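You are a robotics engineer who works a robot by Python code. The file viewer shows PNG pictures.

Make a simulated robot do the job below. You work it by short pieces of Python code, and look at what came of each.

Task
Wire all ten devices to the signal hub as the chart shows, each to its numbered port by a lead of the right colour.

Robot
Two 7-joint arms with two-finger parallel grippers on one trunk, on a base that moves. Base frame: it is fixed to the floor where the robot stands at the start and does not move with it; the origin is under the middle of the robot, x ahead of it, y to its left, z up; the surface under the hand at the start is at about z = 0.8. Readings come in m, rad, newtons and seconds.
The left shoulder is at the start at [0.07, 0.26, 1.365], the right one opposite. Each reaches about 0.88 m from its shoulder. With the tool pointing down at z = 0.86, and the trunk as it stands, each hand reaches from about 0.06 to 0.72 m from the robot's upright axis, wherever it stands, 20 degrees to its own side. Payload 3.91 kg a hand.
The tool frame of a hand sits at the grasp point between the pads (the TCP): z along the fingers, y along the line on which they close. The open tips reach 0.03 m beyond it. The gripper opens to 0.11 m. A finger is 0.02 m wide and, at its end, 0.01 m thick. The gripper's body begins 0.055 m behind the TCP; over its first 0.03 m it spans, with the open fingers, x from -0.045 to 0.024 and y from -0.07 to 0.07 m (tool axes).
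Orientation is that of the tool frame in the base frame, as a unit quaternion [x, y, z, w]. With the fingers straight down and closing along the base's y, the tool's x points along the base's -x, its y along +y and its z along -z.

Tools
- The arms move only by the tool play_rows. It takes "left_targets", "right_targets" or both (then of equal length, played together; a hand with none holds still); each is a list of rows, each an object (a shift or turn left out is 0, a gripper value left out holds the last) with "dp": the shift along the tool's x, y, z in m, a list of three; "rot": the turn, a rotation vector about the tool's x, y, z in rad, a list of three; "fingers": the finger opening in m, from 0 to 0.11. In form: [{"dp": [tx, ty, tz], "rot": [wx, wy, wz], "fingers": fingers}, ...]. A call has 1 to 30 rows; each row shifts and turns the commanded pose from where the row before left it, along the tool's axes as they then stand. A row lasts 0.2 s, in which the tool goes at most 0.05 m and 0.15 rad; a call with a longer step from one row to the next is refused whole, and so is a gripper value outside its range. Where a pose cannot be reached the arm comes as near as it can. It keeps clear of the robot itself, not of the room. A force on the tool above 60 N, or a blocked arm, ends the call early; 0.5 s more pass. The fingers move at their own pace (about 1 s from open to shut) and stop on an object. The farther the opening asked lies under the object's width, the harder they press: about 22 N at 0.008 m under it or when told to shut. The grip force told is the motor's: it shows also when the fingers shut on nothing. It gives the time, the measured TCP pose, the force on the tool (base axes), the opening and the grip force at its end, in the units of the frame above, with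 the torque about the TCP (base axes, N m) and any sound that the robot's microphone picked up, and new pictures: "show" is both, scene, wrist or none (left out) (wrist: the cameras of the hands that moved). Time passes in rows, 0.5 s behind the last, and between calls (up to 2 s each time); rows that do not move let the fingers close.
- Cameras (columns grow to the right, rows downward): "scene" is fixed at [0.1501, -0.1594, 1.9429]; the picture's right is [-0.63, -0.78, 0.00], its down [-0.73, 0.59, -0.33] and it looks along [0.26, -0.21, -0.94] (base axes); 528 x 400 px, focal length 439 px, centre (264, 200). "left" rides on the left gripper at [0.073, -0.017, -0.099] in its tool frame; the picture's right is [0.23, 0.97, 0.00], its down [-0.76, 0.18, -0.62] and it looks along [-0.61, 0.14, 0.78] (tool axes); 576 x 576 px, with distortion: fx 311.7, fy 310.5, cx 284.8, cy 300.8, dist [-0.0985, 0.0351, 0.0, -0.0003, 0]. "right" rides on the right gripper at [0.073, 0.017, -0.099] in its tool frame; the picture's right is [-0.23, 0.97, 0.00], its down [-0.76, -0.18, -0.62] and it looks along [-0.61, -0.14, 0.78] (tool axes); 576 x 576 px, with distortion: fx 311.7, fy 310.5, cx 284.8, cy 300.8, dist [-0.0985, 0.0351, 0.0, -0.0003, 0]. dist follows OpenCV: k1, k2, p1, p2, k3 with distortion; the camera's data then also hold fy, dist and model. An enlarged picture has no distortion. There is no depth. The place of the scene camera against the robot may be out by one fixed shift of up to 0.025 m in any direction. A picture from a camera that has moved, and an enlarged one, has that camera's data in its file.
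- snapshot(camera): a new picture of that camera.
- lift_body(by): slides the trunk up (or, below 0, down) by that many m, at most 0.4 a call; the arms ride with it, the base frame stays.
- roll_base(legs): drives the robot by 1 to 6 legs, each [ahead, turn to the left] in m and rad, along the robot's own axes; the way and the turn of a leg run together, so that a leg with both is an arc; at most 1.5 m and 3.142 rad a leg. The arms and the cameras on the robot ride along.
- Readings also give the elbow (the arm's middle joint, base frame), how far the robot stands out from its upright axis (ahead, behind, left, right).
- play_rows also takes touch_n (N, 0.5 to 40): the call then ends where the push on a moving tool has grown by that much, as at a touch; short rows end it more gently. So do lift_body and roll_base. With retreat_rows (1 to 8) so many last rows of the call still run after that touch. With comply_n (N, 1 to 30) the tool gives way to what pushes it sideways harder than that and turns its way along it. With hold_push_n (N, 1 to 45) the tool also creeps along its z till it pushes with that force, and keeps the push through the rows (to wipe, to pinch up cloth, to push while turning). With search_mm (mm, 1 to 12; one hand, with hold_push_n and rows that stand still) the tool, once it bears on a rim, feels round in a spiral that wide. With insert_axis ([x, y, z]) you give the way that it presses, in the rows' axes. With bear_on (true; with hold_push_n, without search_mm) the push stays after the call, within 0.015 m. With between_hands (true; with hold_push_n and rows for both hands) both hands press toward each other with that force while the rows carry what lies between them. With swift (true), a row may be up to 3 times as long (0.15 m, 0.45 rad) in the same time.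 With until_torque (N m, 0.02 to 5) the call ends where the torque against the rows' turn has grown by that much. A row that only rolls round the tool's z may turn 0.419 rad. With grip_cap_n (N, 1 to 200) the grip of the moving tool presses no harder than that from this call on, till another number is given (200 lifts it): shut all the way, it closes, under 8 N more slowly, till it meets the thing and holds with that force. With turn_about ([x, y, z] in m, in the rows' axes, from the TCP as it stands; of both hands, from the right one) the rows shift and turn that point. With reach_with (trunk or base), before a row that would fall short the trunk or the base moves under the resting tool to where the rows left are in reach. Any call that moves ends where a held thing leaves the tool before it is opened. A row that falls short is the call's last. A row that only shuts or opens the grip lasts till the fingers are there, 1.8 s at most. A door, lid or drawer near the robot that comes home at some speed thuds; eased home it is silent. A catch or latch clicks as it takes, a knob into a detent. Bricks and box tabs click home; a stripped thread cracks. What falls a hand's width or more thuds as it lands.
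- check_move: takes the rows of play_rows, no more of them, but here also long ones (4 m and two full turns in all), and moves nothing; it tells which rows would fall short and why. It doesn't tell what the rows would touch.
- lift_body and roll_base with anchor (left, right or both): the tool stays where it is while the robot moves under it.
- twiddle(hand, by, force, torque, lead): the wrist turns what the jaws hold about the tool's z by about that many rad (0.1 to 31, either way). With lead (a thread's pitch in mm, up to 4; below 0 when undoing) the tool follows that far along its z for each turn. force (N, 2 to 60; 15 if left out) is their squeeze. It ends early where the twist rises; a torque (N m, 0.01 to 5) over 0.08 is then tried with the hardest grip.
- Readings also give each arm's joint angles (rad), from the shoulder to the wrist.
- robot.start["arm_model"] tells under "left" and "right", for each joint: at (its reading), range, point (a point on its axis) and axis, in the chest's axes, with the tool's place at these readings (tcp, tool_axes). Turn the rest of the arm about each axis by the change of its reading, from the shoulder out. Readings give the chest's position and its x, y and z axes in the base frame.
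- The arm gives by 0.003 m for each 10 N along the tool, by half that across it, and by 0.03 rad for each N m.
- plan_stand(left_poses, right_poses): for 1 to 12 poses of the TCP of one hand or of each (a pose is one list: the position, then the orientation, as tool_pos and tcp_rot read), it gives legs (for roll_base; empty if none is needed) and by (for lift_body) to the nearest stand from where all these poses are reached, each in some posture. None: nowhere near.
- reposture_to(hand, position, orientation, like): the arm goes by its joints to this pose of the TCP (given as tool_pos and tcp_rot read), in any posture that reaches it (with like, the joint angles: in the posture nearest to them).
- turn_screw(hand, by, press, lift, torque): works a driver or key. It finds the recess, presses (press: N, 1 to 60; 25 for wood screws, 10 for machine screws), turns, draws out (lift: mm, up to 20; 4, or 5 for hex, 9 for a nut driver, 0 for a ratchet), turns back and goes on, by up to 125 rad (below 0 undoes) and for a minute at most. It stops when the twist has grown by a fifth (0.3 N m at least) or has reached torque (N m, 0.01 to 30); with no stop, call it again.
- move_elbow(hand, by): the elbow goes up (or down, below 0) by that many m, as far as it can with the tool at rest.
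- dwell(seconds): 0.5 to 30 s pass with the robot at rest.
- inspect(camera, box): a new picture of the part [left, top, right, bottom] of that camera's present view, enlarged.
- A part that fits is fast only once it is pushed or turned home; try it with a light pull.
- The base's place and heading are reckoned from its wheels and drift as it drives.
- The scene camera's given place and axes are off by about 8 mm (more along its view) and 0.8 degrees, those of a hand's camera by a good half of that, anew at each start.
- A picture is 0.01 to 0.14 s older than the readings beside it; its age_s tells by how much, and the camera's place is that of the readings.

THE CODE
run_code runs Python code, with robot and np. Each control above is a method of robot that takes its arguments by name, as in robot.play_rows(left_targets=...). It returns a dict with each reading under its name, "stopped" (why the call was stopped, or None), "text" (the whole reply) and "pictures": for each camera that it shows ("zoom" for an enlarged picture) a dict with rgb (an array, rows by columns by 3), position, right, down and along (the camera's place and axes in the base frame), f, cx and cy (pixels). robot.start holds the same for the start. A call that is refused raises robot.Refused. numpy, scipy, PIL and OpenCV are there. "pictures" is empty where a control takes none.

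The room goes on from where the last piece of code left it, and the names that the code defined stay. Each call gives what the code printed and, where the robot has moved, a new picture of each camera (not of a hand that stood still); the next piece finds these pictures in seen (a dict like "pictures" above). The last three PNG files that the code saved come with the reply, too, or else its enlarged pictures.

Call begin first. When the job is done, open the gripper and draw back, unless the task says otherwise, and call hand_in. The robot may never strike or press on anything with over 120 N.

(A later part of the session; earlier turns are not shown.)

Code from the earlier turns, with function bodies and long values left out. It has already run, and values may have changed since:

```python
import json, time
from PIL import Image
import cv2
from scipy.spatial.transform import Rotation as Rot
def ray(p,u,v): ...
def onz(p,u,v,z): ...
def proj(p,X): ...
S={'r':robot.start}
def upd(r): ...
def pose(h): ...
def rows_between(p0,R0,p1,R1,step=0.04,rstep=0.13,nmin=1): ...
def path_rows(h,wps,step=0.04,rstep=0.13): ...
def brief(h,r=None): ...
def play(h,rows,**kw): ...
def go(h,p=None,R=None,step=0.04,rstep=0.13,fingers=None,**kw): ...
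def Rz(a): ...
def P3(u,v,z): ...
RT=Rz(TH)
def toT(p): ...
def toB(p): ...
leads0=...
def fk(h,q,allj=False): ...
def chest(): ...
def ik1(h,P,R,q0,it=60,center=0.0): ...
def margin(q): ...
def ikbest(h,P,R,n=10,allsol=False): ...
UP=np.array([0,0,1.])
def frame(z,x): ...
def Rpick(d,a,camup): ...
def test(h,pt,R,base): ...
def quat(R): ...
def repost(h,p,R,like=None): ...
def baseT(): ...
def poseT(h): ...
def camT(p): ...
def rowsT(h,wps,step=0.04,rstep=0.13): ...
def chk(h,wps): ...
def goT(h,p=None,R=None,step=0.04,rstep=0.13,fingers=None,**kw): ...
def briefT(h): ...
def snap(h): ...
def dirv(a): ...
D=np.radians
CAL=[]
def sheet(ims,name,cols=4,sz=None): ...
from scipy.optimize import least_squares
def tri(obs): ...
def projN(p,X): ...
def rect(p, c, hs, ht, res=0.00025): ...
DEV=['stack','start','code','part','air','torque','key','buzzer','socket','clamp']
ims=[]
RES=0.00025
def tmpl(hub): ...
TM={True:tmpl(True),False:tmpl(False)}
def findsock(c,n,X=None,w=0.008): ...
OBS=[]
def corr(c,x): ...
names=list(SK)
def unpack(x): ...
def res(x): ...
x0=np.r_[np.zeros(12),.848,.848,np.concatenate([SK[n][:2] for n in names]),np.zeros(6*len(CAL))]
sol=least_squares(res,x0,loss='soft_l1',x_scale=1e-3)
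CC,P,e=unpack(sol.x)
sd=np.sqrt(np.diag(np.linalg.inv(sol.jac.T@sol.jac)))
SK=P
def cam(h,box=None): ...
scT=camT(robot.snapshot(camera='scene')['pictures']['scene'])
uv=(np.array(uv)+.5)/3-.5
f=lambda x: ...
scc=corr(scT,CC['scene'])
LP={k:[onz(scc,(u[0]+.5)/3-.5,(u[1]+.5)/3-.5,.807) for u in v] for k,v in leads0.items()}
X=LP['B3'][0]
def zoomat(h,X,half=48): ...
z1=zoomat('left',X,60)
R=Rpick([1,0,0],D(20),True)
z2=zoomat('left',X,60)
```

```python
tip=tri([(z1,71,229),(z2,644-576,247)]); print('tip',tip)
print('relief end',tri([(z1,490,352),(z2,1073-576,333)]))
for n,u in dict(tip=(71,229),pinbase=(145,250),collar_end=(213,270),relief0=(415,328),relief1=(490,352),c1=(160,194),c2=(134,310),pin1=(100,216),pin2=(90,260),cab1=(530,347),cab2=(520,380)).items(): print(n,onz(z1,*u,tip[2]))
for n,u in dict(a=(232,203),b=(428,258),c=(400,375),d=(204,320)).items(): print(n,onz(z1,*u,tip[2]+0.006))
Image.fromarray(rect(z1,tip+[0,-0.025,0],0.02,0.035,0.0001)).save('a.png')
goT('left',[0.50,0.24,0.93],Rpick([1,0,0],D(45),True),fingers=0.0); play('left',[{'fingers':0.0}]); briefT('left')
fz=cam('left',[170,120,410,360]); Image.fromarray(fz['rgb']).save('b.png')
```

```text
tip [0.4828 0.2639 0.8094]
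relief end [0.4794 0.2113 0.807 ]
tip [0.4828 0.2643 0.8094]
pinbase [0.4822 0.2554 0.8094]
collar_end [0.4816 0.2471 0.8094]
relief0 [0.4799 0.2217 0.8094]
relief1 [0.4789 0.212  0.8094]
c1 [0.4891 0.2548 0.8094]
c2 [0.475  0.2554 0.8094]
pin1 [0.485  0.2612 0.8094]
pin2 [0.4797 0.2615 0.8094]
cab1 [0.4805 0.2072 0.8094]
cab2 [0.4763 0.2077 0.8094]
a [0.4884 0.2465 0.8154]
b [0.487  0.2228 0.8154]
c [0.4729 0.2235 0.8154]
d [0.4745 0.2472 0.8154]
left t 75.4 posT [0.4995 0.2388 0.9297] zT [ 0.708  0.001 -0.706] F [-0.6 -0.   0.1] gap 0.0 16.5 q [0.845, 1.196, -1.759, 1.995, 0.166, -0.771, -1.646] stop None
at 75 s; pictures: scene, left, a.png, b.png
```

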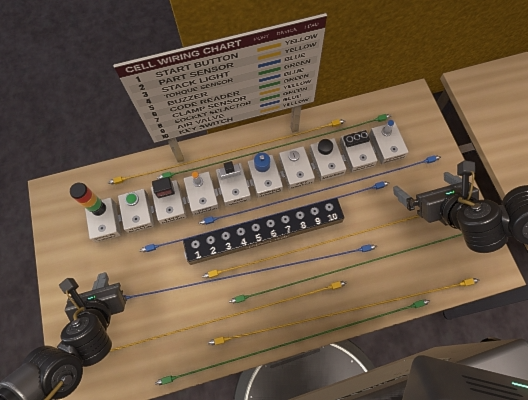

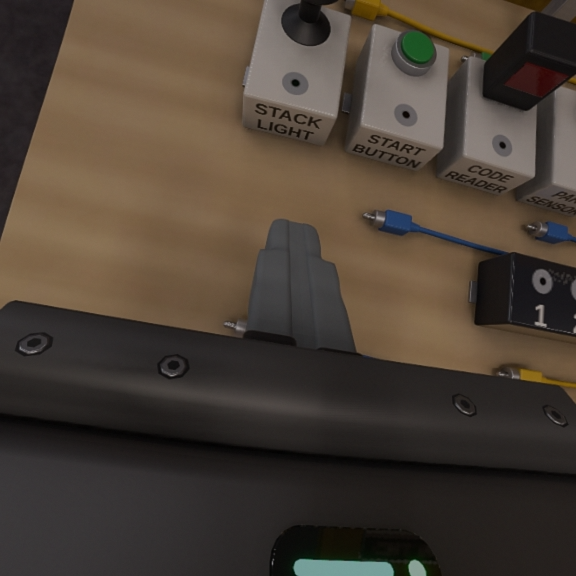

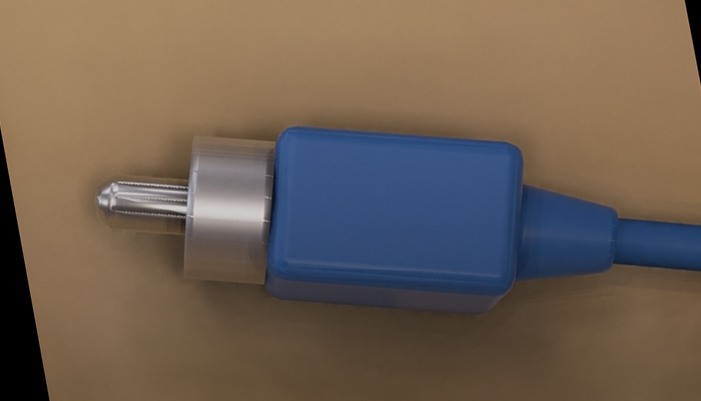

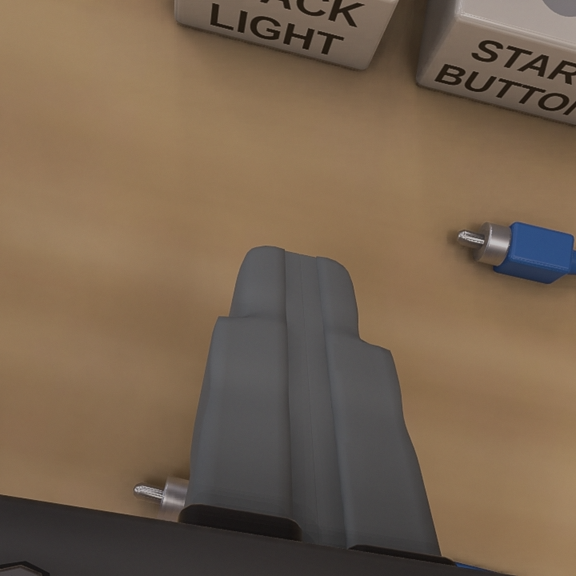

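```python
from scipy.optimize import minimize
from scipy.spatial import ConvexHull
def _sph(n=40):
    i=np.arange(n)+.5; ph=np.arccos(1-2*i/n); th=np.pi*(1+5**.5)*i
    return np.r_[np.c_[np.cos(th)*np.sin(ph),np.sin(th)*np.sin(ph),np.cos(ph)],np.eye(3),-np.eye(3)]
HB=np.array([0.0125,0.0075,0.0075]); RR_=0.0018
cs=np.array([[a,b,c] for a in(-1,1) for b in(-1,1) for c in(-1,1)])
BODY=(cs[:,None]*(HB-RR_)+_sph()[None]*RR_).reshape(-1,3); BODY=BODY[ConvexHull(BODY).vertices]
def cyl(x0,r0,x1,r1,n=20):
    a=np.linspace(0,2*np.pi,n,endpoint=False); return np.r_[np.c_[x0+0*a,r0*np.cos(a),r0*np.sin(a)],np.c_[x1+0*a,r1*np.cos(a),r1*np.sin(a)]]
RELIEF=cyl(-0.0125,0.005,-0.0225,0.0033); COLLAR=cyl(0.0125,0.007,0.0205,0.007); PIN=np.r_[cyl(0.0205,0.0026,0.0275,0.0026),[[0.0295,0,0]]]
TIPL=0.0295
def cmask(rgb,col):
    f=cv2.GaussianBlur(rgb.astype(np.float32),(0,0),1.0)+3; r,g,b=f[...,0],f[...,1],f[...,2]
    if col=='B': v=(b/r-1.25)/0.2
    elif col=='G': v=(np.minimum(g/r,g/b)-1.15)/0.08
    else: v=np.minimum((g/b-1.95)/0.2,(r/g-0.95)/0.1)
    return np.clip(0.5+0.5*v,0,1).astype(np.float32)
def hullpx(c,X): return cv2.convexHull(np.round(projN(c,X)*16).astype(np.int32))
def rend(c,p,R,occl=()):
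    im=np.zeros(c['rgb'].shape[:2],np.uint8)
    front=(c['position']-p)@R[:,0]>HB[0]
    for X in (BODY,RELIEF): cv2.fillConvexPoly(im,hullpx(c,X@R.T+p),255,cv2.LINE_8,4)
    if front: cv2.fillConvexPoly(im,hullpx(c,COLLAR@R.T+p),0,cv2.LINE_8,4)
    return im
def overlay(c,p,R):
    im=c['rgb'].copy()
    for X in (BODY,RELIEF,COLLAR,PIN): cv2.polylines(im,[hullpx(c,X@R.T+p)],True,(255,0,0),1,cv2.LINE_AA,4)
    return im
def fitplug(cs_,col,fn,x0,steps,valid=None):
    W=[(cmask(c['rgb'],col)-0.5) for c in cs_]
    if valid is not None: W=[w*v for w,v in zip(W,valid)]
    def f(x):
        p,R=fn(x); return -sum(cv2.mean(w,rend(c,p,R))[0]*cv2.countNonZero(rend(c,p,R)) for c,w in zip(cs_,W))
    def f(x):
        p,R=fn(x); s=0
        for c,w in zip(cs_,W):
            m=rend(c,p,R); s-=cv2.mean(w,m)[0]*cv2.countNonZero(m)
        return s
    x=np.array(x0,float)
    for k in (1,0.4,0.15):
        x=minimize(f,x,method='Nelder-Mead',options=dict(initial_simplex=np.r_[[x],x+np.diag(steps)*k],maxfev=150,xatol=2e-5,fatol=2)).x
    p,R=fn(x); sc_=-f(x)/sum(0.5*cv2.countNonZero(rend(c,p,R)) for c in cs_)
    return x,sc_
ZT=0.800
def fit_table(cs_,col,X,yaw,freez=False):
    fn=lambda x:(np.array([x[0],x[1],x[3] if freez else ZT+0.0075]),Rz(x[2]))
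    x,s=fitplug(cs_,col,fn,[X[0],X[1],yaw]+([ZT+0.0075] if freez else []),[.004,.004,.15]+([.002] if freez else []))
    return fn(x),x[2],s
t0=time.time(); (pp,RP),yw,s=fit_table([z1],'B',LP['B3'][0],np.pi/2); print(pp,np.degrees(yw),s,time.time()-t0)
sheet([overlay(z1,pp,RP),overlay(z2,pp,RP)],'a.png')
def camtool(c):
    q=dict(c)
    for k in ('right','down','along'): q[k]=c['tR'].T@c[k]
    q['position']=c['tR'].T@(c['position']-c['tp']); return q
CT={}
for h in ['left','right']:
    L=[camtool(corr(c,CC[h])) for c in CAL if c['hand']==h]
    M=np.mean([np.c_[c['right'],c['down'],c['along']] for c in L],0);U,_,V=np.linalg.svd(M)
    CT[h]=(np.mean([c['position'] for c in L],0),U@V); print(h,CT[h][0])
def toolcam(c):
    q=dict(c); q['position']=CT[c['hand']][0]; q['right'],q['down'],q['along']=CT[c['hand']][1].T; return q
def ony(c,u,v,y):
    d=ray(c,u,v); return c['position']+d*(y-c['position'][1])/d[1]
def padview(c,y):
    a=np.arange(-0.02,0.0401,0.0001); b=np.arange(-0.02,0.0201,0.0001)
    X=np.stack([b[None]+0*a[:,None],y+0*a[:,None]+0*b[None],a[:,None]+0*b[None]],-1); uv=projN(c,X).astype(np.float32)
    im=cv2.remap(np.ascontiguousarray(c['rgb']),uv[...,0],uv[...,1],cv2.INTER_CUBIC)
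    im[::100,::4]=(255,0,0); im[::4,::100]=(255,0,0); return im
sheet([padview(toolcam(CAL[k]),y) for k in (4,11) for y in (-0.055,0.055)],'b.png')
```

```text
[0.481  0.2346 0.8075] 85.81076926012703 0.8106660378382848 0.3723571300506592
left [ 0.0649 -0.0151 -0.0973]
right [ 0.0697  0.0151 -0.1007]
at 75 s; pictures: a.png, b.png
```

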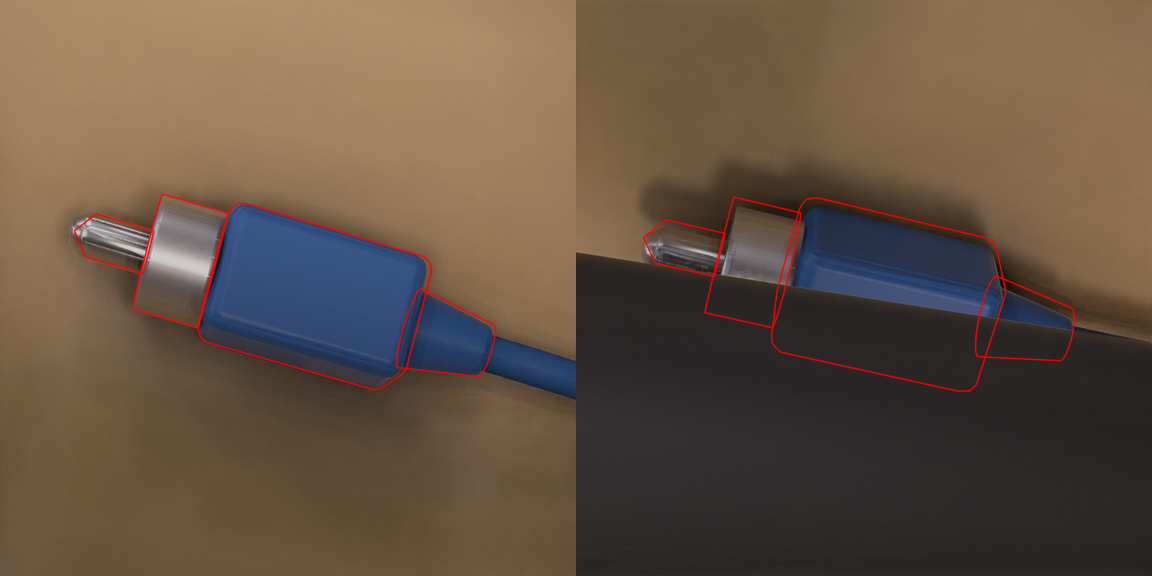

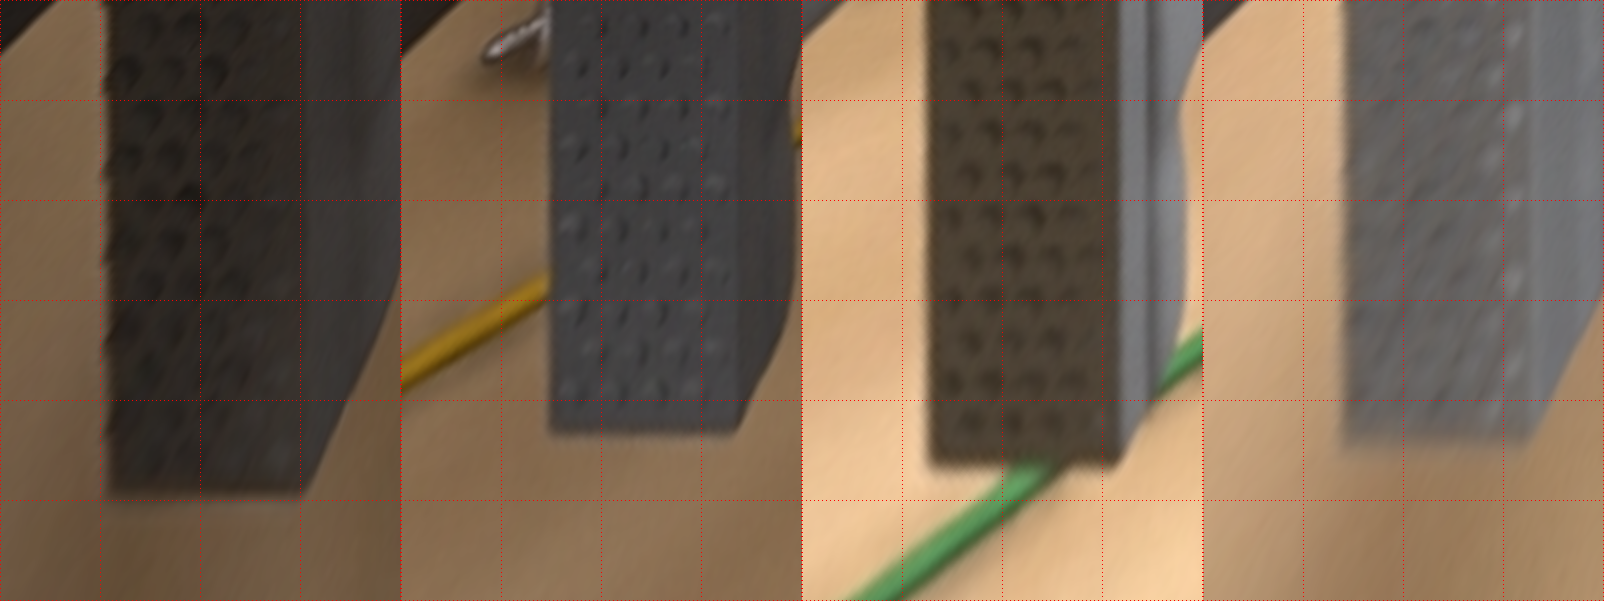

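```python
PADOBS=[]
for k,h,y,x0_,x1_,z in [(4,'left',-0.055,-0.0095,0.0105,0.0295),(4,'left',0.055,-0.0052,0.0135,0.0235),(11,'right',-0.055,-0.0072,0.0115,0.0268),(11,'right',0.055,-0.006,0.0125,0.0243)]:
    c=toolcam(CAL[k])
    for sx,x in ((-1,x0_),(1,x1_)): PADOBS.append((h,sx,np.sign(y),projN(c,[x,y,z])))
def rollto(h,P,R,sign,step=0.04):
    # go to (P,R) making the roll about tool z in the given sense (sign of tool-z rotation)
    p0,R0=poseT(h); z0,z1_=R0[:,2],R[:,2]; ax=np.cross(z0,z1_); an=np.arctan2(np.linalg.norm(ax),z0@z1_)
    sw=ax/(np.linalg.norm(ax)+1e-12)*an; M=(Rot.from_rotvec(sw).as_matrix()@R0).T@R; ro=np.arctan2(M[1,0],M[0,0])
    if sign and ro*sign<0: ro+=2*np.pi*sign
    n=max(1,int(np.ceil((abs(ro)+an)/0.6)))
    return [(p0+(np.array(P)-p0)*i/n,Rot.from_rotvec(sw*i/n).as_matrix()@R0@Rz(ro*i/n)) for i in range(1,n+1)]
def goW(h,wps,step=0.04,rstep=0.13,fingers=None,**kw):
    rows=rowsT(h,wps,step,rstep)
    if fingers is not None: rows[0]['fingers']=fingers
    r=play(h,rows,**kw)
    if 'out of reach' in r['text']: print('REACH:',[l for l in r['text'].split('\n') if 'out of reach' in l])
    return r
play('left',[{'fingers':0.11}])
for h,sg,tc in [('left',1,-0.175),('right',-1,-0.175)]:
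    for i,(s,dt,z,yaw,tilt) in enumerate([(0.58,0.30,0.98,-15,5),(0.60,0.14,0.93,-30,10),(0.56,0.12,0.91,-10,25),(0.59,0.22,0.92,-60,10)]):
        P=[s,tc+sg*dt,z]; R=Rpick(dirv(sg*D(yaw)),D(tilt),False)
        w=rollto(h,P,R,0 if i else -sg)
        if i==0: w=rollto(h,[0.5,tc+sg*dt,1.0],R,-sg)+[(P,R)]
        c=chk(h,w)
        if 'every row' not in c: print(h,P,c); continue
        goW(h,w); upd(robot.dwell(seconds=1.0)); briefT(h); CAL.append(snap(h))
    goT(h,[0.48,tc+sg*0.33,1.0],Rpick(dirv(0),D(20),False))
sheet([c['rgb'][:380] for c in CAL[14:]],'a.png',3)
```

```text
left t 83.8 posT [0.5785 0.1219 0.9776] zT [ 0.083 -0.02  -0.996] F [-0.8  0.6  0.4] gap 0.1094 0.0 q [1.468, 0.634, -1.841, 1.606, -1.175, -0.148, 2.231] stop None
left t 86.2 posT [ 0.6016 -0.0339  0.9316] zT [ 0.146 -0.085 -0.986] F [ 1.   0.1 -0.2] gap 0.1094 0.0 q [1.365, 0.3, -1.845, 1.424, -1.061, -0.236, 2.105] stop None
left t 89.1 posT [ 0.5594 -0.0531  0.9098] zT [ 0.415 -0.074 -0.907] F [-1.1 -0.6  0. ] gap 0.1094 0.1 q [1.232, 0.342, -1.838, 1.696, -0.977, -0.744, 2.567] stop None
left t 92.4 posT [0.5892 0.0459 0.9179] zT [ 0.089 -0.149 -0.985] F [ 0.7 -0.4  0.2] gap 0.1094 0.1 q [1.422, 0.469, -2.012, 1.48, -0.878, -0.075, 1.492] stop None
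right t 101.6 posT [ 0.5771 -0.4735  0.9814] zT [ 0.086  0.019 -0.996] F [0.  0.2 0.1] gap 0.1099 0.0 q [1.602, 0.7, -2.093, 1.716, -1.007, -0.108, 2.337] stop None
right t 104.3 posT [ 0.601  -0.3115  0.93  ] zT [ 0.151  0.091 -0.984] F [-0.7  0.6  0.4] gap 0.1099 0.0 q [1.459, 0.342, -2.063, 1.522, -0.897, -0.188, 2.246] stop None
right t 106.7 posT [ 0.5602 -0.2977  0.9101] zT [ 0.416  0.072 -0.906] F [-0.3 -0.1  0.6] gap 0.1099 0.0 q [1.356, 0.36, -2.053, 1.778, -0.881, -0.716, 2.73] stop None
right t 109.6 posT [ 0.5909 -0.3943  0.92  ] zT [ 0.084  0.149 -0.985] F [-0.7 -0.3 -0.3] gap 0.1099 0.0 q [1.501, 0.524, -2.187, 1.566, -0.745, -0.061, 1.588] stop None
at 112 s; pictures: scene, right, left, a.png
```

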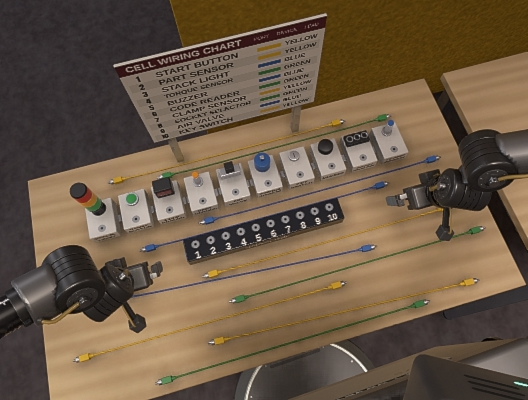

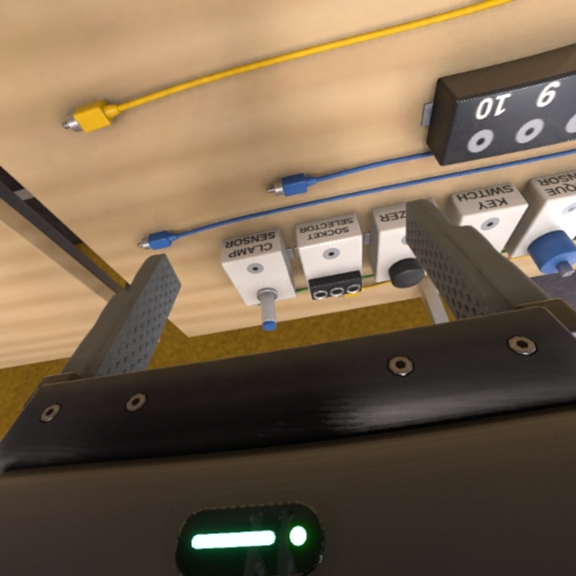

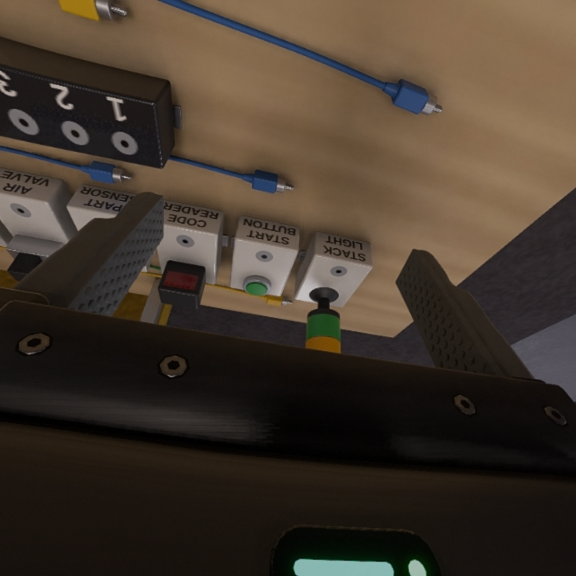

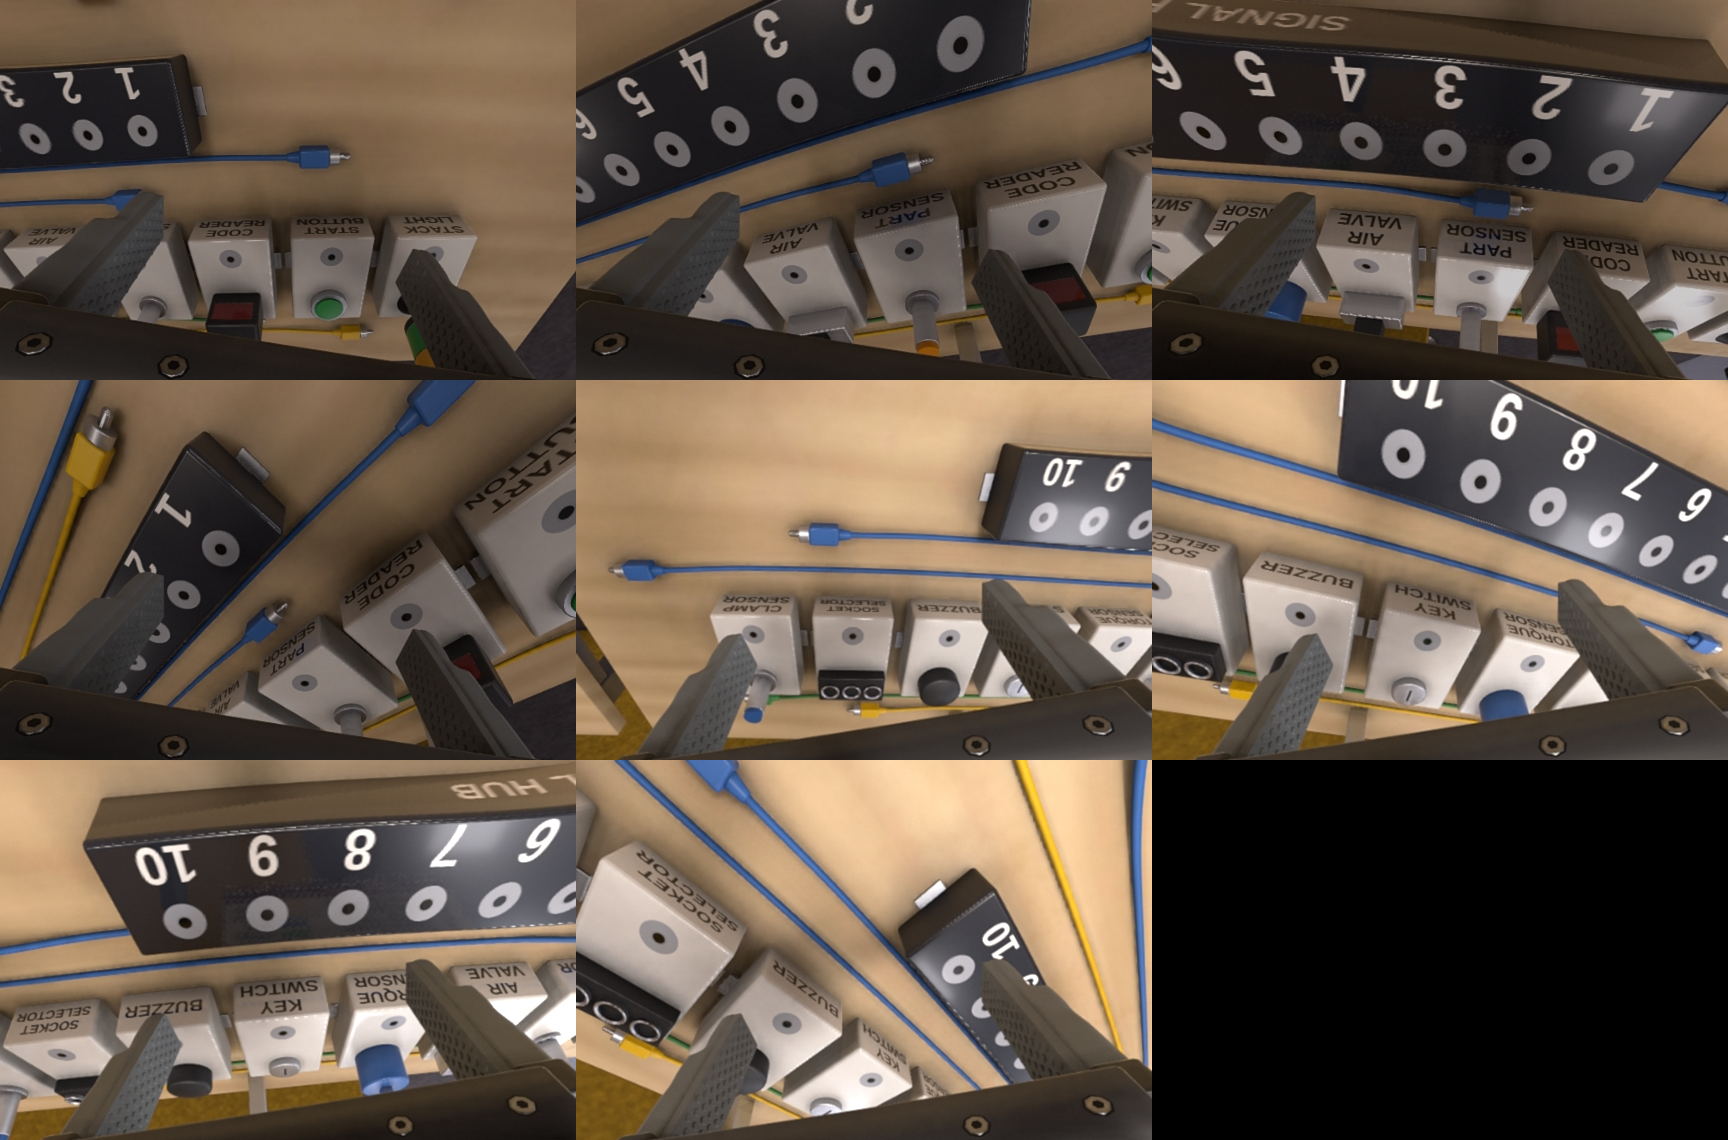

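```python
OBS=[]
for k,c in enumerate(CAL):
    cc_=corr(c,CC[c['hand']])
    for n in SK:
        f=findsock(cc_,n,w=0.005)
        if f and f[2]>0.85: OBS.append((k,n,f[1]))
print(len(OBS))
NOM={}
for h in ['left','right']:
    L=[camtool(c) for c in CAL if c['hand']==h]; q=dict(L[0])
    M=np.mean([np.c_[c['right'],c['down'],c['along']] for c in L],0);U,_,V=np.linalg.svd(M)
    q['position']=np.mean([c['position'] for c in L],0); q['right'],q['down'],q['along']=(U@V).T; NOM[h]=q; print(q['position'],np.std([c['position'] for c in L],0))
def layout(g):
    # g: s,t of p1, z, yaw, device ds, device dt
    Rr=Rz(g[3]); o=np.array(g[:3]); P={}
    for i,n in enumerate(DEV): P[n]=o+Rr@[g[4],g[5]-0.09*i,0]
    for i in range(10): P['p%d'%(i+1)]=o+Rr@[0,-0.04*i,0]
    return P
def res2(x):
    cc={'left':x[:6],'right':x[6:12]}; P=layout(x[12:18]); pw,py,pz=x[18:21]; e=x[21:].reshape(-1,6)
    cams=[corr(c,cc[c['hand']]+e[k]) for k,c in enumerate(CAL)]
    pr=[(projN(corr(NOM[h],cc[h]),[sx*pw,sy*py,pz])-u)/0.7 for h,sx,sy,u in PADOBS]
    return np.r_[np.concatenate([(projN(cams[k],P[n])-u)/0.15 for k,n,u in OBS]),np.concatenate(pr),x[:12]/np.tile([.004]*3+[.008]*3,2),(e/([.0006]*3+[.0015]*3)).ravel()]
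x0=np.r_[CC['left'],CC['right'],.556,.02,.843,0,.11,.225,.01,.055,.028,np.zeros(6*len(CAL))]
sol=least_squares(res2,x0,loss='soft_l1',x_scale=1e-3); x=sol.x
print(x[:6],x[6:12],x[12:18],x[18:21],sep='\n'); rr=res2(x); print('rms',np.sqrt(np.mean(rr[:2*len(OBS)]**2))*.15,rr[2*len(OBS):2*len(OBS)+16]*.7); print((x[21:].reshape(-1,6)*1000).round(1))
sd=np.sqrt(np.diag(np.linalg.inv(sol.jac.T@sol.jac))); print(sd[:21]*1000)
CC['left']=x[:6];CC['right']=x[6:12];GL=x[12:18].copy();SK=layout(GL)
for h in NOM:
    q=corr(NOM[h],CC[h]); CT[h]=(q['position'],np.c_[q['right'],q['down'],q['along']]); print(CT[h][0])
f=lambda x: np.r_[(projN(corr(scT,x),np.array([SK[n] for n in names]))-uv).ravel()/0.2,x/np.array([.03]*3+[.015]*3)]
CC['scene']=least_squares(f,np.zeros(6),x_scale=1e-3).x; scc=corr(scT,CC['scene'])
def ons(c,u,v,s):
    d=ray(c,u,v); return c['position']+d*(s-c['position'][0])/d[0]
for n,u in dict(tl=(342,196),tr=(980,42),bl=(464,426),br=(942,306)).items(): print('chart',n,ons(scc,u[0]/3,u[1]/3,0.812))
for n,u in dict(stack=(237,571),code=(486,548),part=(586,524),air=(685,492),torq=(786,471),buz=(976,438),clamp=(1172,369)).items(): print(n,ons(scc,u[0]/3,u[1]/3,0.716))
C0=corr(CAL[0],CC['left']); C5=corr(CAL[5],CC['left'])
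for u in [(147,62),(233,80),(232,176),(307,192),(281,104)]: print(onz(C0,*u,0.843))
C3=corr(CAL[3],CC['left'])
for u in [(187,88),(157,182)]: print('hub',onz(C3,*u,0.843))
```

```text
168
[ 0.0734 -0.0167 -0.0993] [0.0011 0.0007 0.0011]
[ 0.0735  0.0167 -0.0993] [0.0012 0.0008 0.0007]
[-0.0021  0.006   0.0084  0.0029 -0.0022  0.0041]
[-0.0009  0.0045  0.0027 -0.0002  0.0118 -0.0033]
[ 0.556   0.021   0.8413 -0.0017  0.11    0.2249]
[0.0096 0.056  0.0287]
rms 0.08005880423473234 [-0.1506 -1.1079 -0.2003 -0.13   -0.3135  0.1655 -0.5237  0.4611  0.1659  0.4646 -0.0954 -0.0391 -0.0453  0.1156  0.0188 -0.1891]
[[-0.6 -0.   0.7  0.2 -2.  -1.2]
 [-0.4 -0.1 -0.2  0.1  0.9  0.4]
 [ 0.8  1.2 -0.1 -1.6  0.8 -1.2]
 [ 0.4 -0.3  0.2  0.1  1.2 -0.2]
 [ 0.1 -0.3 -0.2  0.6  0.2 -0.1]
 [ 0.   1.5 -0.7 -1.5 -0.3  0.5]
 [ 0.1 -0.6 -0.3  1.   0.2 -0.3]
 [ 0.  -0.4  0.4  0.4  0.5  1.3]
 [ 0.2  0.1  0.5 -0.5 -0.4 -1. ]
 [-0.9 -0.1  1.   1.4 -1.3  2.2]
 [ 0.4  0.7  0.  -0.8 -0.3 -0.8]
 [ 0.3  0.2  0.2 -0.4  0.4  0.2]
 [ 0.7 -0.3 -0.6  0.   1.  -1.8]
 [-0.2 -0.2 -0.4 -0.1  0.2 -0.7]
 [ 0.6 -0.3  1.   0.3  0.2  1.1]
 [ 0.3 -0.1  0.4 -0.6  0.7 -1.7]
 [ 0.5  0.6 -0.1  0.4 -0.6  0.6]
 [ 0.3  0.3 -0.1  0.1  0.3  1. ]
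 [-1.  -0.8 -1.3  0.7 -0.7 -0.4]
 [ 0.4 -0.1  0.7  0.6  1.8  0.7]
 [-0.5 -0.  -0.1 -0.   0.1  0.3]
 [-0.1  0.7 -0.7 -0.5 -1.   0.5]]
[0.184  0.4054 0.6698 0.767  0.7121 0.8137 0.1823 0.4003 0.6819 0.7406 0.7153 0.7978 0.3491 0.1861 0.6842 0.6492 0.0338 0.0392 0.147  0.2434 0.652 ]
[ 0.0632 -0.0166 -0.0965]
[ 0.0687  0.0147 -0.1   ]
chart tl [0.812  0.0484 1.251 ]
chart tr [ 0.812  -0.3714  1.2496]
chart bl [0.812  0.0495 0.9446]
chart br [ 0.812  -0.3742  0.9381]
stack [0.716  0.2396 0.9815]
code [0.716  0.0595 0.9051]
part [ 0.716  -0.0266  0.8999]
air [ 0.716  -0.1151  0.9106]
torq [ 0.716  -0.2044  0.8991]
buz [ 0.716  -0.3818  0.8628]
clamp [ 0.716  -0.561   0.8968]
[0.7387 0.2864 0.843 ]
[0.7419 0.2055 0.843 ]
[0.6424 0.1874 0.843 ]
[0.6432 0.1172 0.843 ]
[0.7287 0.1559 0.843 ]
hub [0.5739 0.0479 0.843 ]
hub [0.5177 0.0476 0.843 ]
at 112 s; pictures: none, as the robot has not moved
```

```python
LP={k:[onz(scc,(u[0]+.5)/3-.5,(u[1]+.5)/3-.5,.807) for u in v] for k,v in leads0.items()}
def settle(t=0.6): return upd(robot.dwell(seconds=t))
def Ft(h): return RT.T@np.array(S['r'][h+'_force'])
R=Rpick([0,1,0],0,False)
w=rollto('left',[0.53,0.30,0.95],R,0); print(chk('left',w))
R=Rpick(dirv(D(30)),0,False)
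w=rollto('left',[0.54,0.30,0.95],R,0); print(chk('left',w))
```

```text
left hand would fall short: row 3, 4 (row 3: joint 5, 7 at its end (1 is at the shoulder); short by 0.04 m and 0.419 rad; another posture of the arm reaches the last pose; with reach_with the robot looks for a place from which the rows are in reach)
every row is in reach
at 112 s; pictures: scene
```

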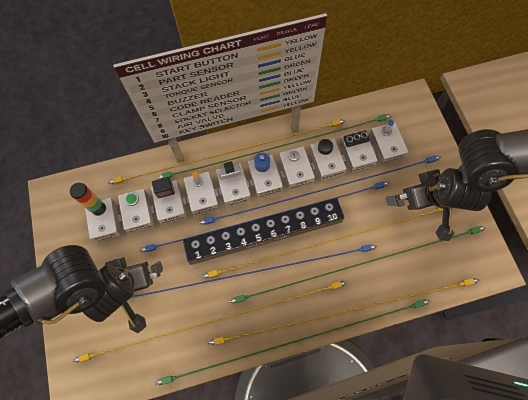

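```python
R=Rpick([0,1,0],0,True)
w=rollto('left',[0.54,0.33,0.93],R,0)+[([0.54,0.33,0.845],R)]; print(chk('left',w))
goW('left',w,fingers=0.0); settle(); briefT('left')
r=goT('left',[0.54,0.33,0.82],R,step=0.002,touch_n=2.5); briefT('left')
settle(); briefT('left')
goT('left',[0.53,0.30,0.88],R,fingers=0.035)
X=LP['B3'][0]
goT('left',X+[0,0,0.055],R); settle(); briefT('left')
z=zoomat('left',X,55); (pp,RP),yw,s=fit_table([z],'B',X,np.pi/2); print(pp,np.degrees(yw),s)
Image.fromarray(overlay(z,pp,RP)).save('a.png')
```

```text
every row is in reach
left t 117.6 posT [0.5435 0.3293 0.8435] zT [-0.003  0.002 -1.   ] F [ 0.5 -0.3 -0.7] gap 0.0002 17.5 q [1.309, 0.759, -2.192, 1.115, -0.764, 0.143, 0.44] stop None
STOPPED stopped in row 10 (left hand): the force on the tool changed by as much as was asked; the commanded pose now lies on the row's line, as far along as the tool got
left t 120.0 posT [0.5391 0.3302 0.8294] zT [-0.003  0.002 -1.   ] F [ 0.5 -0.3  0.6] gap 0.0002 17.3 q [1.274, 0.75, -2.187, 1.084, -0.742, 0.147, 0.431] stop stopped in row 10 (left hand): the force on the tool changed by as much as was asked; the commanded pose now lies on the row's line, as far along as the tool got
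left t 120.6 posT [0.5392 0.3301 0.8294] zT [-0.003  0.002 -1.   ] F [-0.8  0.6  0.2] gap 0.0002 16.8 q [1.274, 0.749, -2.187, 1.084, -0.742, 0.145, 0.431] stop None
left t 123.7 posT [0.4801 0.2395 0.8602] zT [-0.003 -0.005 -1.   ] F [-1.2  0.   0. ] gap 0.035 0.1 q [1.328, 0.831, -2.136, 1.583, -0.826, -0.164, 0.696] stop None
[0.4802 0.2351 0.8075] 86.19907621202105 0.8336083479007532
at 124 s; pictures: scene, left, a.png
```

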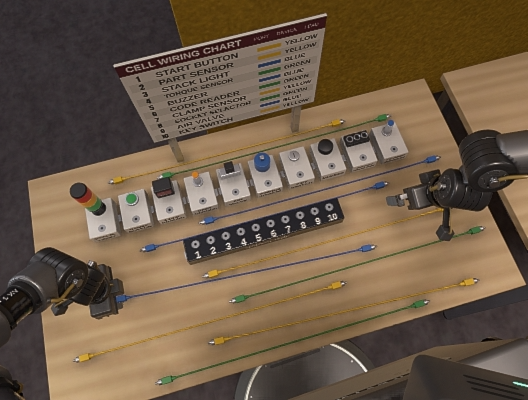

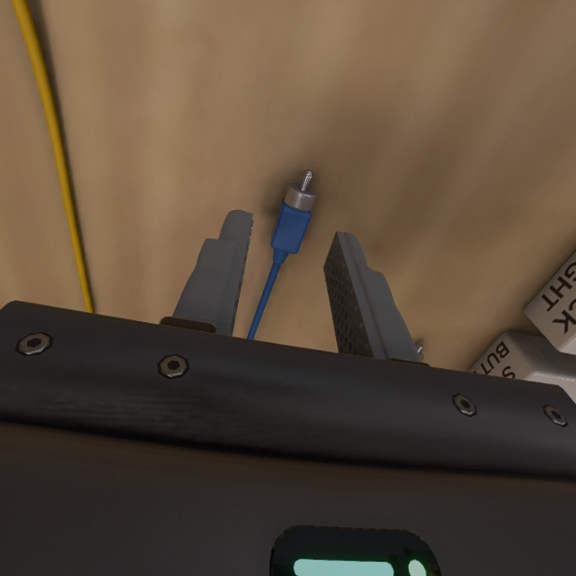

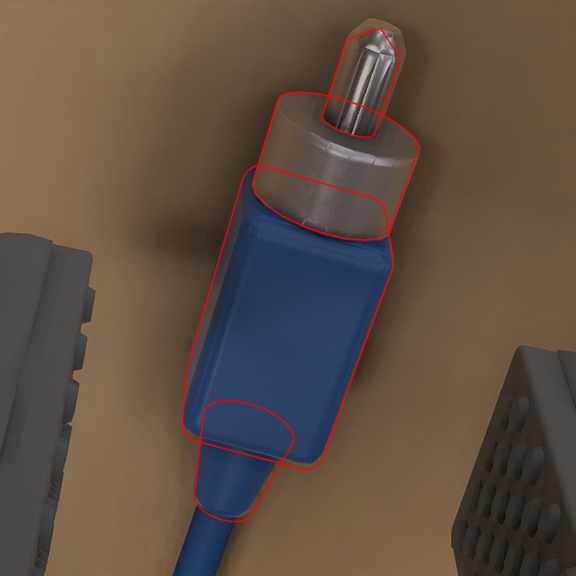

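```python
def grip_tcp(pp,d,a,clear=0.002,along=0.0):
    # TCP for a plug lying at pp, tool leaning a from vertical over the cable
    z=np.array(d)*np.sin(a)-UP*np.cos(a)
    tipz=ZT+clear+0.0096*np.sin(a)
    tipc=np.r_[pp[:2],tipz]+np.array(d)*(along+(ZT+0.009-tipz)*np.tan(a))
    return tipc-0.0295*z
def fine(h,P,R,tol=0.0009,n=2,**kw):
    for i in range(n):
        p,R0=poseT(h)
        if np.linalg.norm(p-P)<tol and np.linalg.norm(Rot.from_matrix(R0.T@R).as_rotvec())<0.008: break
        goT(h,P,R,**kw); settle(0.5)
def close(h):
    play(h,[{'fingers':0.0},{},{}]); return S['r'][h+'_finger_gap']
d=RP[:,0]; R=Rpick(d,0,True); G=grip_tcp(pp,d,0)
goT('left',G+[0,0,0.018],R); settle(); fine('left',G+[0,0,0.018],R); briefT('left')
goT('left',G,R,step=0.005,touch_n=5); briefT('left')
print(close('left')); briefT('left')
goT('left',G+[0,-0.04,0.05],R,step=0.01); briefT('left')
s1=cam('scene',[60,170,400,400])
goT('left',G+[0,-0.18,0.16],R,step=0.015); settle(1); briefT('left')
s2=cam('scene',[60,170,400,400]); sheet([s1['rgb'],s2['rgb']],'a.png')
```

```text
left t 127.6 posT [0.4797 0.2347 0.8485] zT [-0.002  0.004 -1.   ] F [-0.3 -0.4 -0.2] gap 0.035 0.0 q [1.309, 0.805, -2.145, 1.56, -0.808, -0.175, 0.639] stop None
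left t 129.0 posT [0.4821 0.2349 0.8319] zT [-0.002  0.004 -1.   ] F [ 0.  -0.1  0.3] gap 0.035 0.0 q [1.269, 0.782, -2.142, 1.503, -0.778, -0.166, 0.616] stop None
0.014
left t 130.1 posT [0.4822 0.2349 0.8317] zT [-0.002  0.004 -1.   ] F [0.1 0.  0.9] gap 0.014 22.4 q [1.269, 0.782, -2.142, 1.503, -0.777, -0.166, 0.616] stop None
left t 132.2 posT [0.4792 0.1963 0.8836] zT [ 0.004 -0.005 -1.   ] F [-0.1 -0.  -0.1] gap 0.014 21.9 q [1.358, 0.792, -2.093, 1.698, -0.908, -0.227, 0.766] stop None
left t 136.1 posT [0.4816 0.0532 0.9898] zT [-0.002 -0.003 -1.   ] F [-0.2 -0.1  0. ] gap 0.014 22.1 q [1.588, 0.525, -2.007, 1.983, -1.166, -0.152, 1.321] stop None
at 136 s; pictures: scene, left, a.png
```

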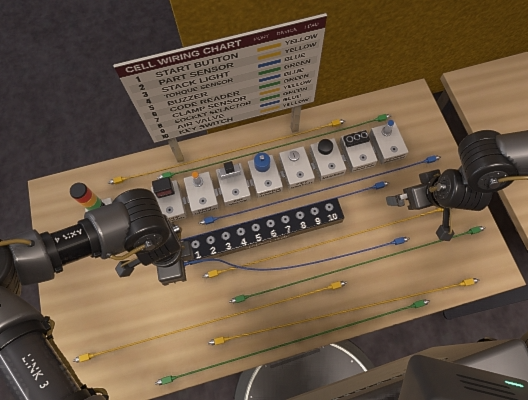

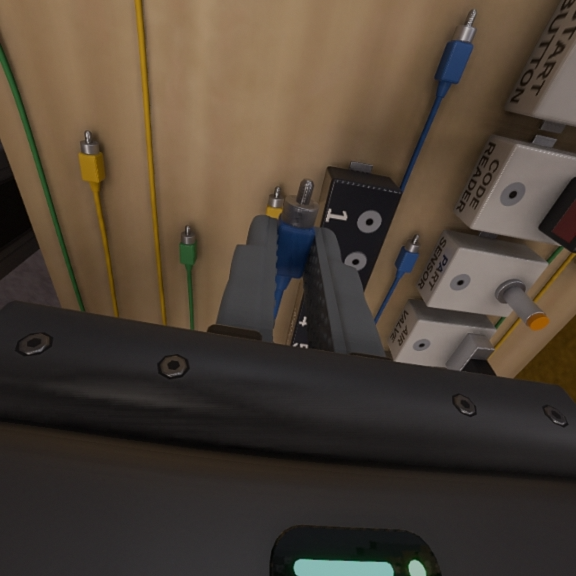

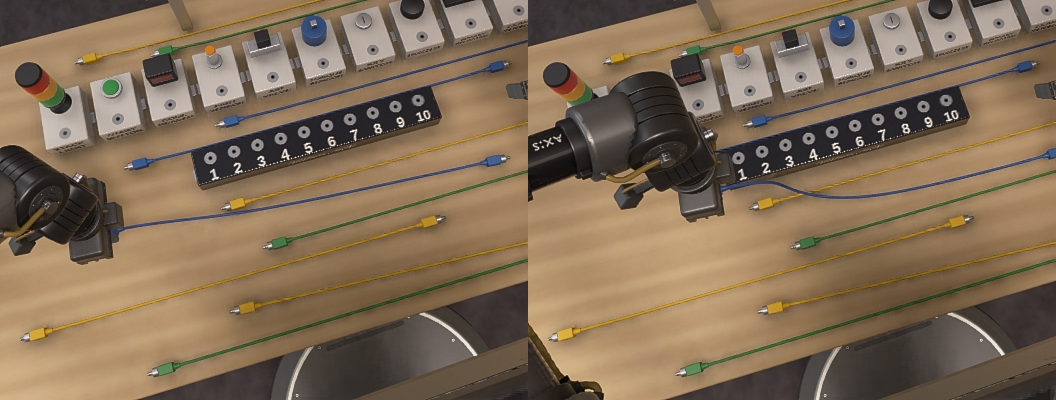

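```python
R=Rpick(dirv(D(50)),D(25),False)
w=rollto('right',[0.42,-0.40,0.98],R,0); print(chk('right',w)); goW('right',w); settle(); briefT('right')
c=cam('right'); s=cam('scene',[150,200,420,320])
a=np.arange(0.10,-0.55,-0.0005); b=np.arange(1.02,0.78,-0.0005)
X=np.stack([0.481+(a[None]-0.053)*0.07+0*b[:,None],a[None]+0*b[:,None],b[:,None]+0*a[None]],-1); uv_=projN(c,X).astype(np.float32)
im=cv2.remap(np.ascontiguousarray(c['rgb']),uv_[...,0],uv_[...,1],cv2.INTER_CUBIC); im[40::100,::4]=(255,0,0); im[::4,::100]=(255,0,0)
Image.fromarray(im).save('a.png'); Image.fromarray(s['rgb']).save('b.png')
```

```text
every row is in reach
right t 138.8 posT [ 0.4193 -0.4008  0.9791] zT [ 0.269  0.329 -0.905] F [ 0.1  0.4 -1.3] gap 0.1099 0.1 q [1.377, 0.958, -2.042, 2.356, -0.675, -0.66, 1.77] stop None
at 139 s; pictures: scene, right, a.png, b.png
```

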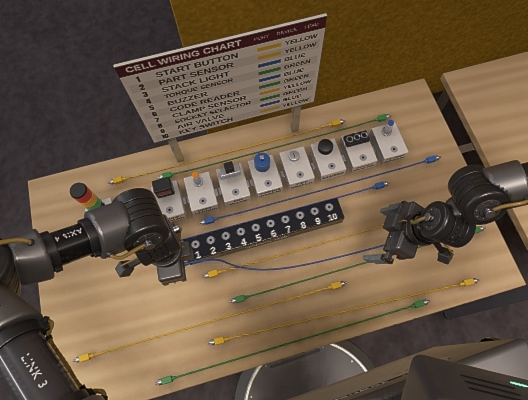

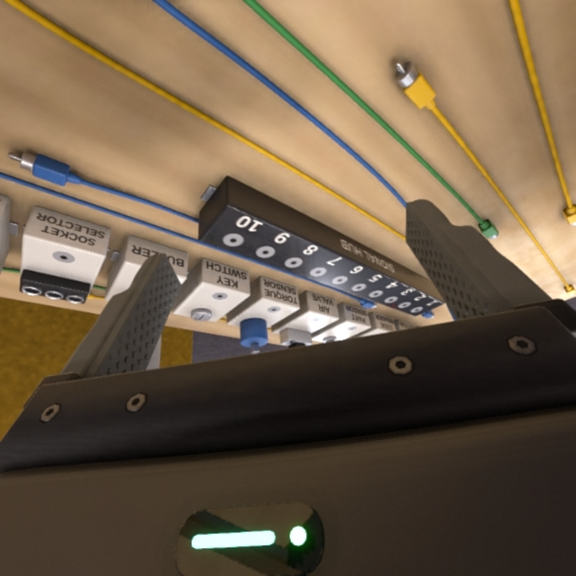

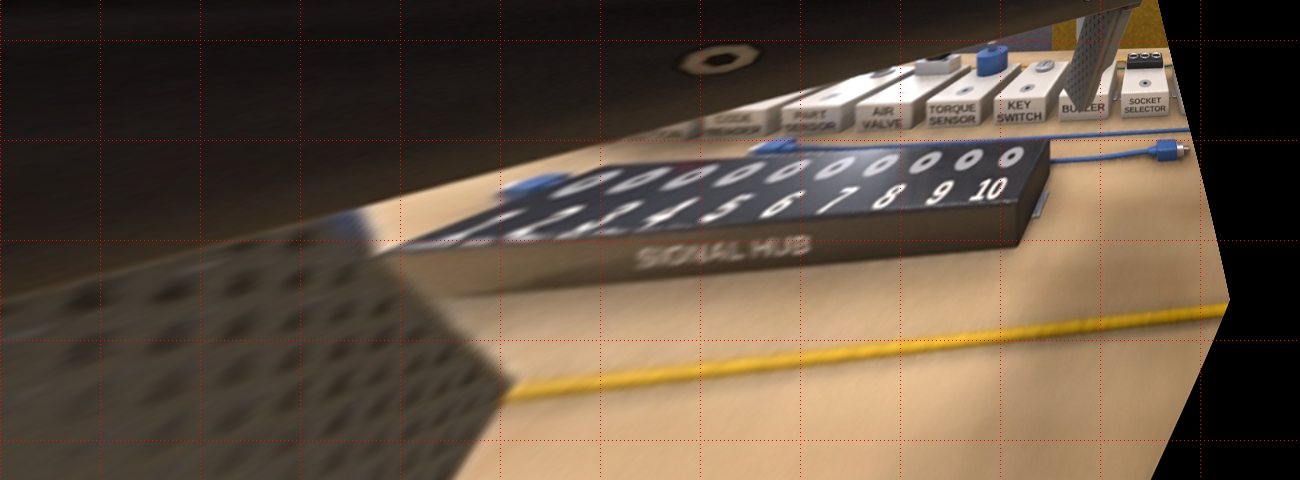

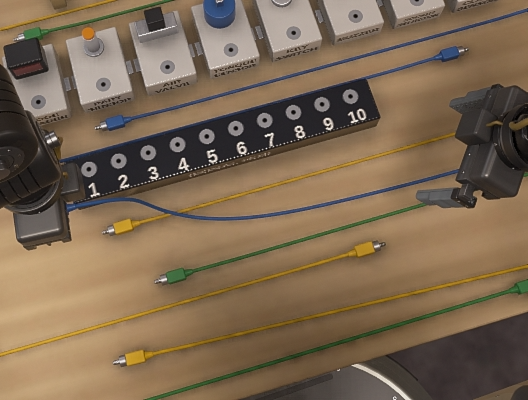

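```python
o=np.array([0.4816,0.053,0]); e_=onz(scc,401,241,0.807); print(e_); dd=e_-o; dd[2]=0; dd/=np.linalg.norm(dd); nn=np.cross(dd,UP)
for u in [(72,207),(100,202),(120,199),(140,201),(160,209),(180,215),(210,218),(250,214),(300,205),(350,196),(420,181)]:
    d=ray(s,*u); X=s['position']+d*((o-s['position'])@nn)/(d@nn); print(round((X-o)@dd,3),round(X[2],3))
# planar heavy elastica for comparison
def elastica(Lg,H=0.16,n=30,L=0.45):
    ds=L/n
    def E(th):
        z=H+np.cumsum(np.sin(th))*ds; dth=np.diff(np.r_[0,th])
        return 0.5*Lg**3*np.sum(dth**2*np.r_[2,np.ones(n-1)])/ds+np.sum(np.maximum(z,0))*ds+np.sum(np.minimum(z,0)**2)*50
    th=minimize(lambda t:E(t)*1e3,-0.5*np.sin(np.linspace(0,np.pi,n)),method='BFGS').x
    return 0.0225+np.cumsum(np.cos(th))*ds,0.802+H+np.cumsum(np.sin(th))*ds
for Lg in (0.04,0.06,0.08,0.1):
    x,z=elastica(Lg); print(Lg,[(round(a,3),round(b,3)) for a,b in zip(x[1::3].tolist(),z[1::3].tolist())])
```

```text
[ 0.4218 -0.4974  0.807 ]
0.017 0.965
0.05 0.966
0.072 0.963
0.093 0.937
0.111 0.876
0.132 0.82
0.17 0.767
0.226 0.746
0.297 0.748
0.368 0.75
0.464 0.769
0.04 [(0.043, 0.942), (0.052, 0.898), (0.06, 0.853), (0.083, 0.816), (0.125, 0.802), (0.17, 0.802), (0.215, 0.802), (0.26, 0.802), (0.305, 0.802), (0.35, 0.802)]
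0.06 [(0.049, 0.948), (0.071, 0.909), (0.087, 0.868), (0.112, 0.83), (0.15, 0.807), (0.195, 0.802), (0.24, 0.802), (0.285, 0.802), (0.33, 0.802), (0.375, 0.802)]
0.08 [(0.051, 0.952), (0.082, 0.92), (0.106, 0.883), (0.134, 0.847), (0.169, 0.819), (0.212, 0.805), (0.256, 0.802), (0.301, 0.802), (0.346, 0.802), (0.391, 0.802)]
0.1 [(0.051, 0.955), (0.088, 0.928), (0.118, 0.895), (0.148, 0.862), (0.183, 0.833), (0.223, 0.813), (0.267, 0.804), (0.312, 0.802), (0.357, 0.802), (0.402, 0.802)]
at 139 s; pictures: none, as the robot has not moved
```

```python
def seg_rows(p0,R0,p1,R1,n): return rows_between(p0,R0,p1,R1,1e9,1e9,n)
def rows2(W,step=0.03,rstep=0.12):
    # W: {hand: [(p,R),...]} in table frame, equal numbers of waypoints
    cur={h:poseT(h) for h in W}; out={h:[] for h in W}
    for i in range(len(next(iter(W.values())))):
        tg={}; n=1
        for h in W:
            p,R=W[h][i]; p=cur[h][0] if p is None else np.array(p,float); R=cur[h][1] if R is None else R; tg[h]=(p,R)
            n=max(n,int(np.ceil(np.linalg.norm(p-cur[h][0])/step)),int(np.ceil(Rot.from_matrix(cur[h][1].T@R).magnitude()/rstep)))
        for h in W: out[h]+=seg_rows(*cur[h],*tg[h],n); cur[h]=tg[h]
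    return out
def play2(rows,**kw):
    n=len(next(iter(rows.values())))
    for i in range(0,n,30):
        r=upd(robot.play_rows(**{h+'_targets':rows[h][i:i+30] for h in rows},**kw))
        bad=[l for l in r['text'].split('\n') if 'out of reach' in l]
        if bad: print('REACH:',bad)
        if r['stopped']: print('STOPPED',r['stopped'][:150]); return r
        if bad: return r
    return r
def chk2(W):
    rows=rows2(W,0.3,0.7)
    if len(next(iter(rows.values())))>30: rows=rows2(W,3,3)
    return robot.check_move(**{h+'_targets':rows[h] for h in rows})['text']
def go2(W,step=0.03,rstep=0.12,fingers=None,check=False,**kw):
    if check:
        t=chk2(W)
        if 'every row' not in t: raise RuntimeError(t)
    rows=rows2(W,step,rstep)
    if fingers is not None:
        for h in rows: rows[h][0]['fingers']=fingers
    return play2(rows,**kw)
def fing(hs,g,n=3): return play2({h:[{'fingers':g}]+[{} for i in range(n-1)] for h in hs})
HS=['left','right']
R=Rpick([0,1,0],0,True)
goW('left',[([0.43,0.16,0.90],R),([0.425,0.26,0.85],R)],step=0.015); settle()
goT('left',[0.425,0.26,0.8325],R,step=0.004,touch_n=3); briefT('left')
fing(['left'],0.03); goT('left',[0.425,0.26,0.93],R)
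# look at the left hand with the right camera
Rr=frame([0,1,0.0],[0,0,1.]); Rr=Rpick(dirv(D(90)),D(60),False)
w=rollto('right',[0.42,-0.12,1.0],Rr,0); print(chk('right',w)); goW('right',w); settle(); briefT('right'); briefT('left')
```

```text
left t 145.1 posT [0.4256 0.2597 0.8337] zT [-0.005  0.003 -1.   ] F [-0.5 -0.2 -1.1] gap 0.014 21.5 q [1.262, 0.922, -2.173, 1.669, -0.74, -0.258, 0.667] stop None
every row is in reach
right t 150.2 posT [ 0.4199 -0.117   0.9983] zT [ 0.     0.862 -0.507] F [-0.7  0.1 -0.7] gap 0.1099 0.1 q [1.101, 0.482, -1.852, 1.986, -0.182, -0.234, 1.031] stop None
left t 150.2 posT [0.425  0.2603 0.9272] zT [ 0.002  0.003 -1.   ] F [-0.4 -0.5 -0.5] gap 0.0299 0.1 q [1.494, 1.035, -2.166, 1.909, -0.948, -0.246, 0.77] stop None
at 150 s; pictures: scene, right, left
```

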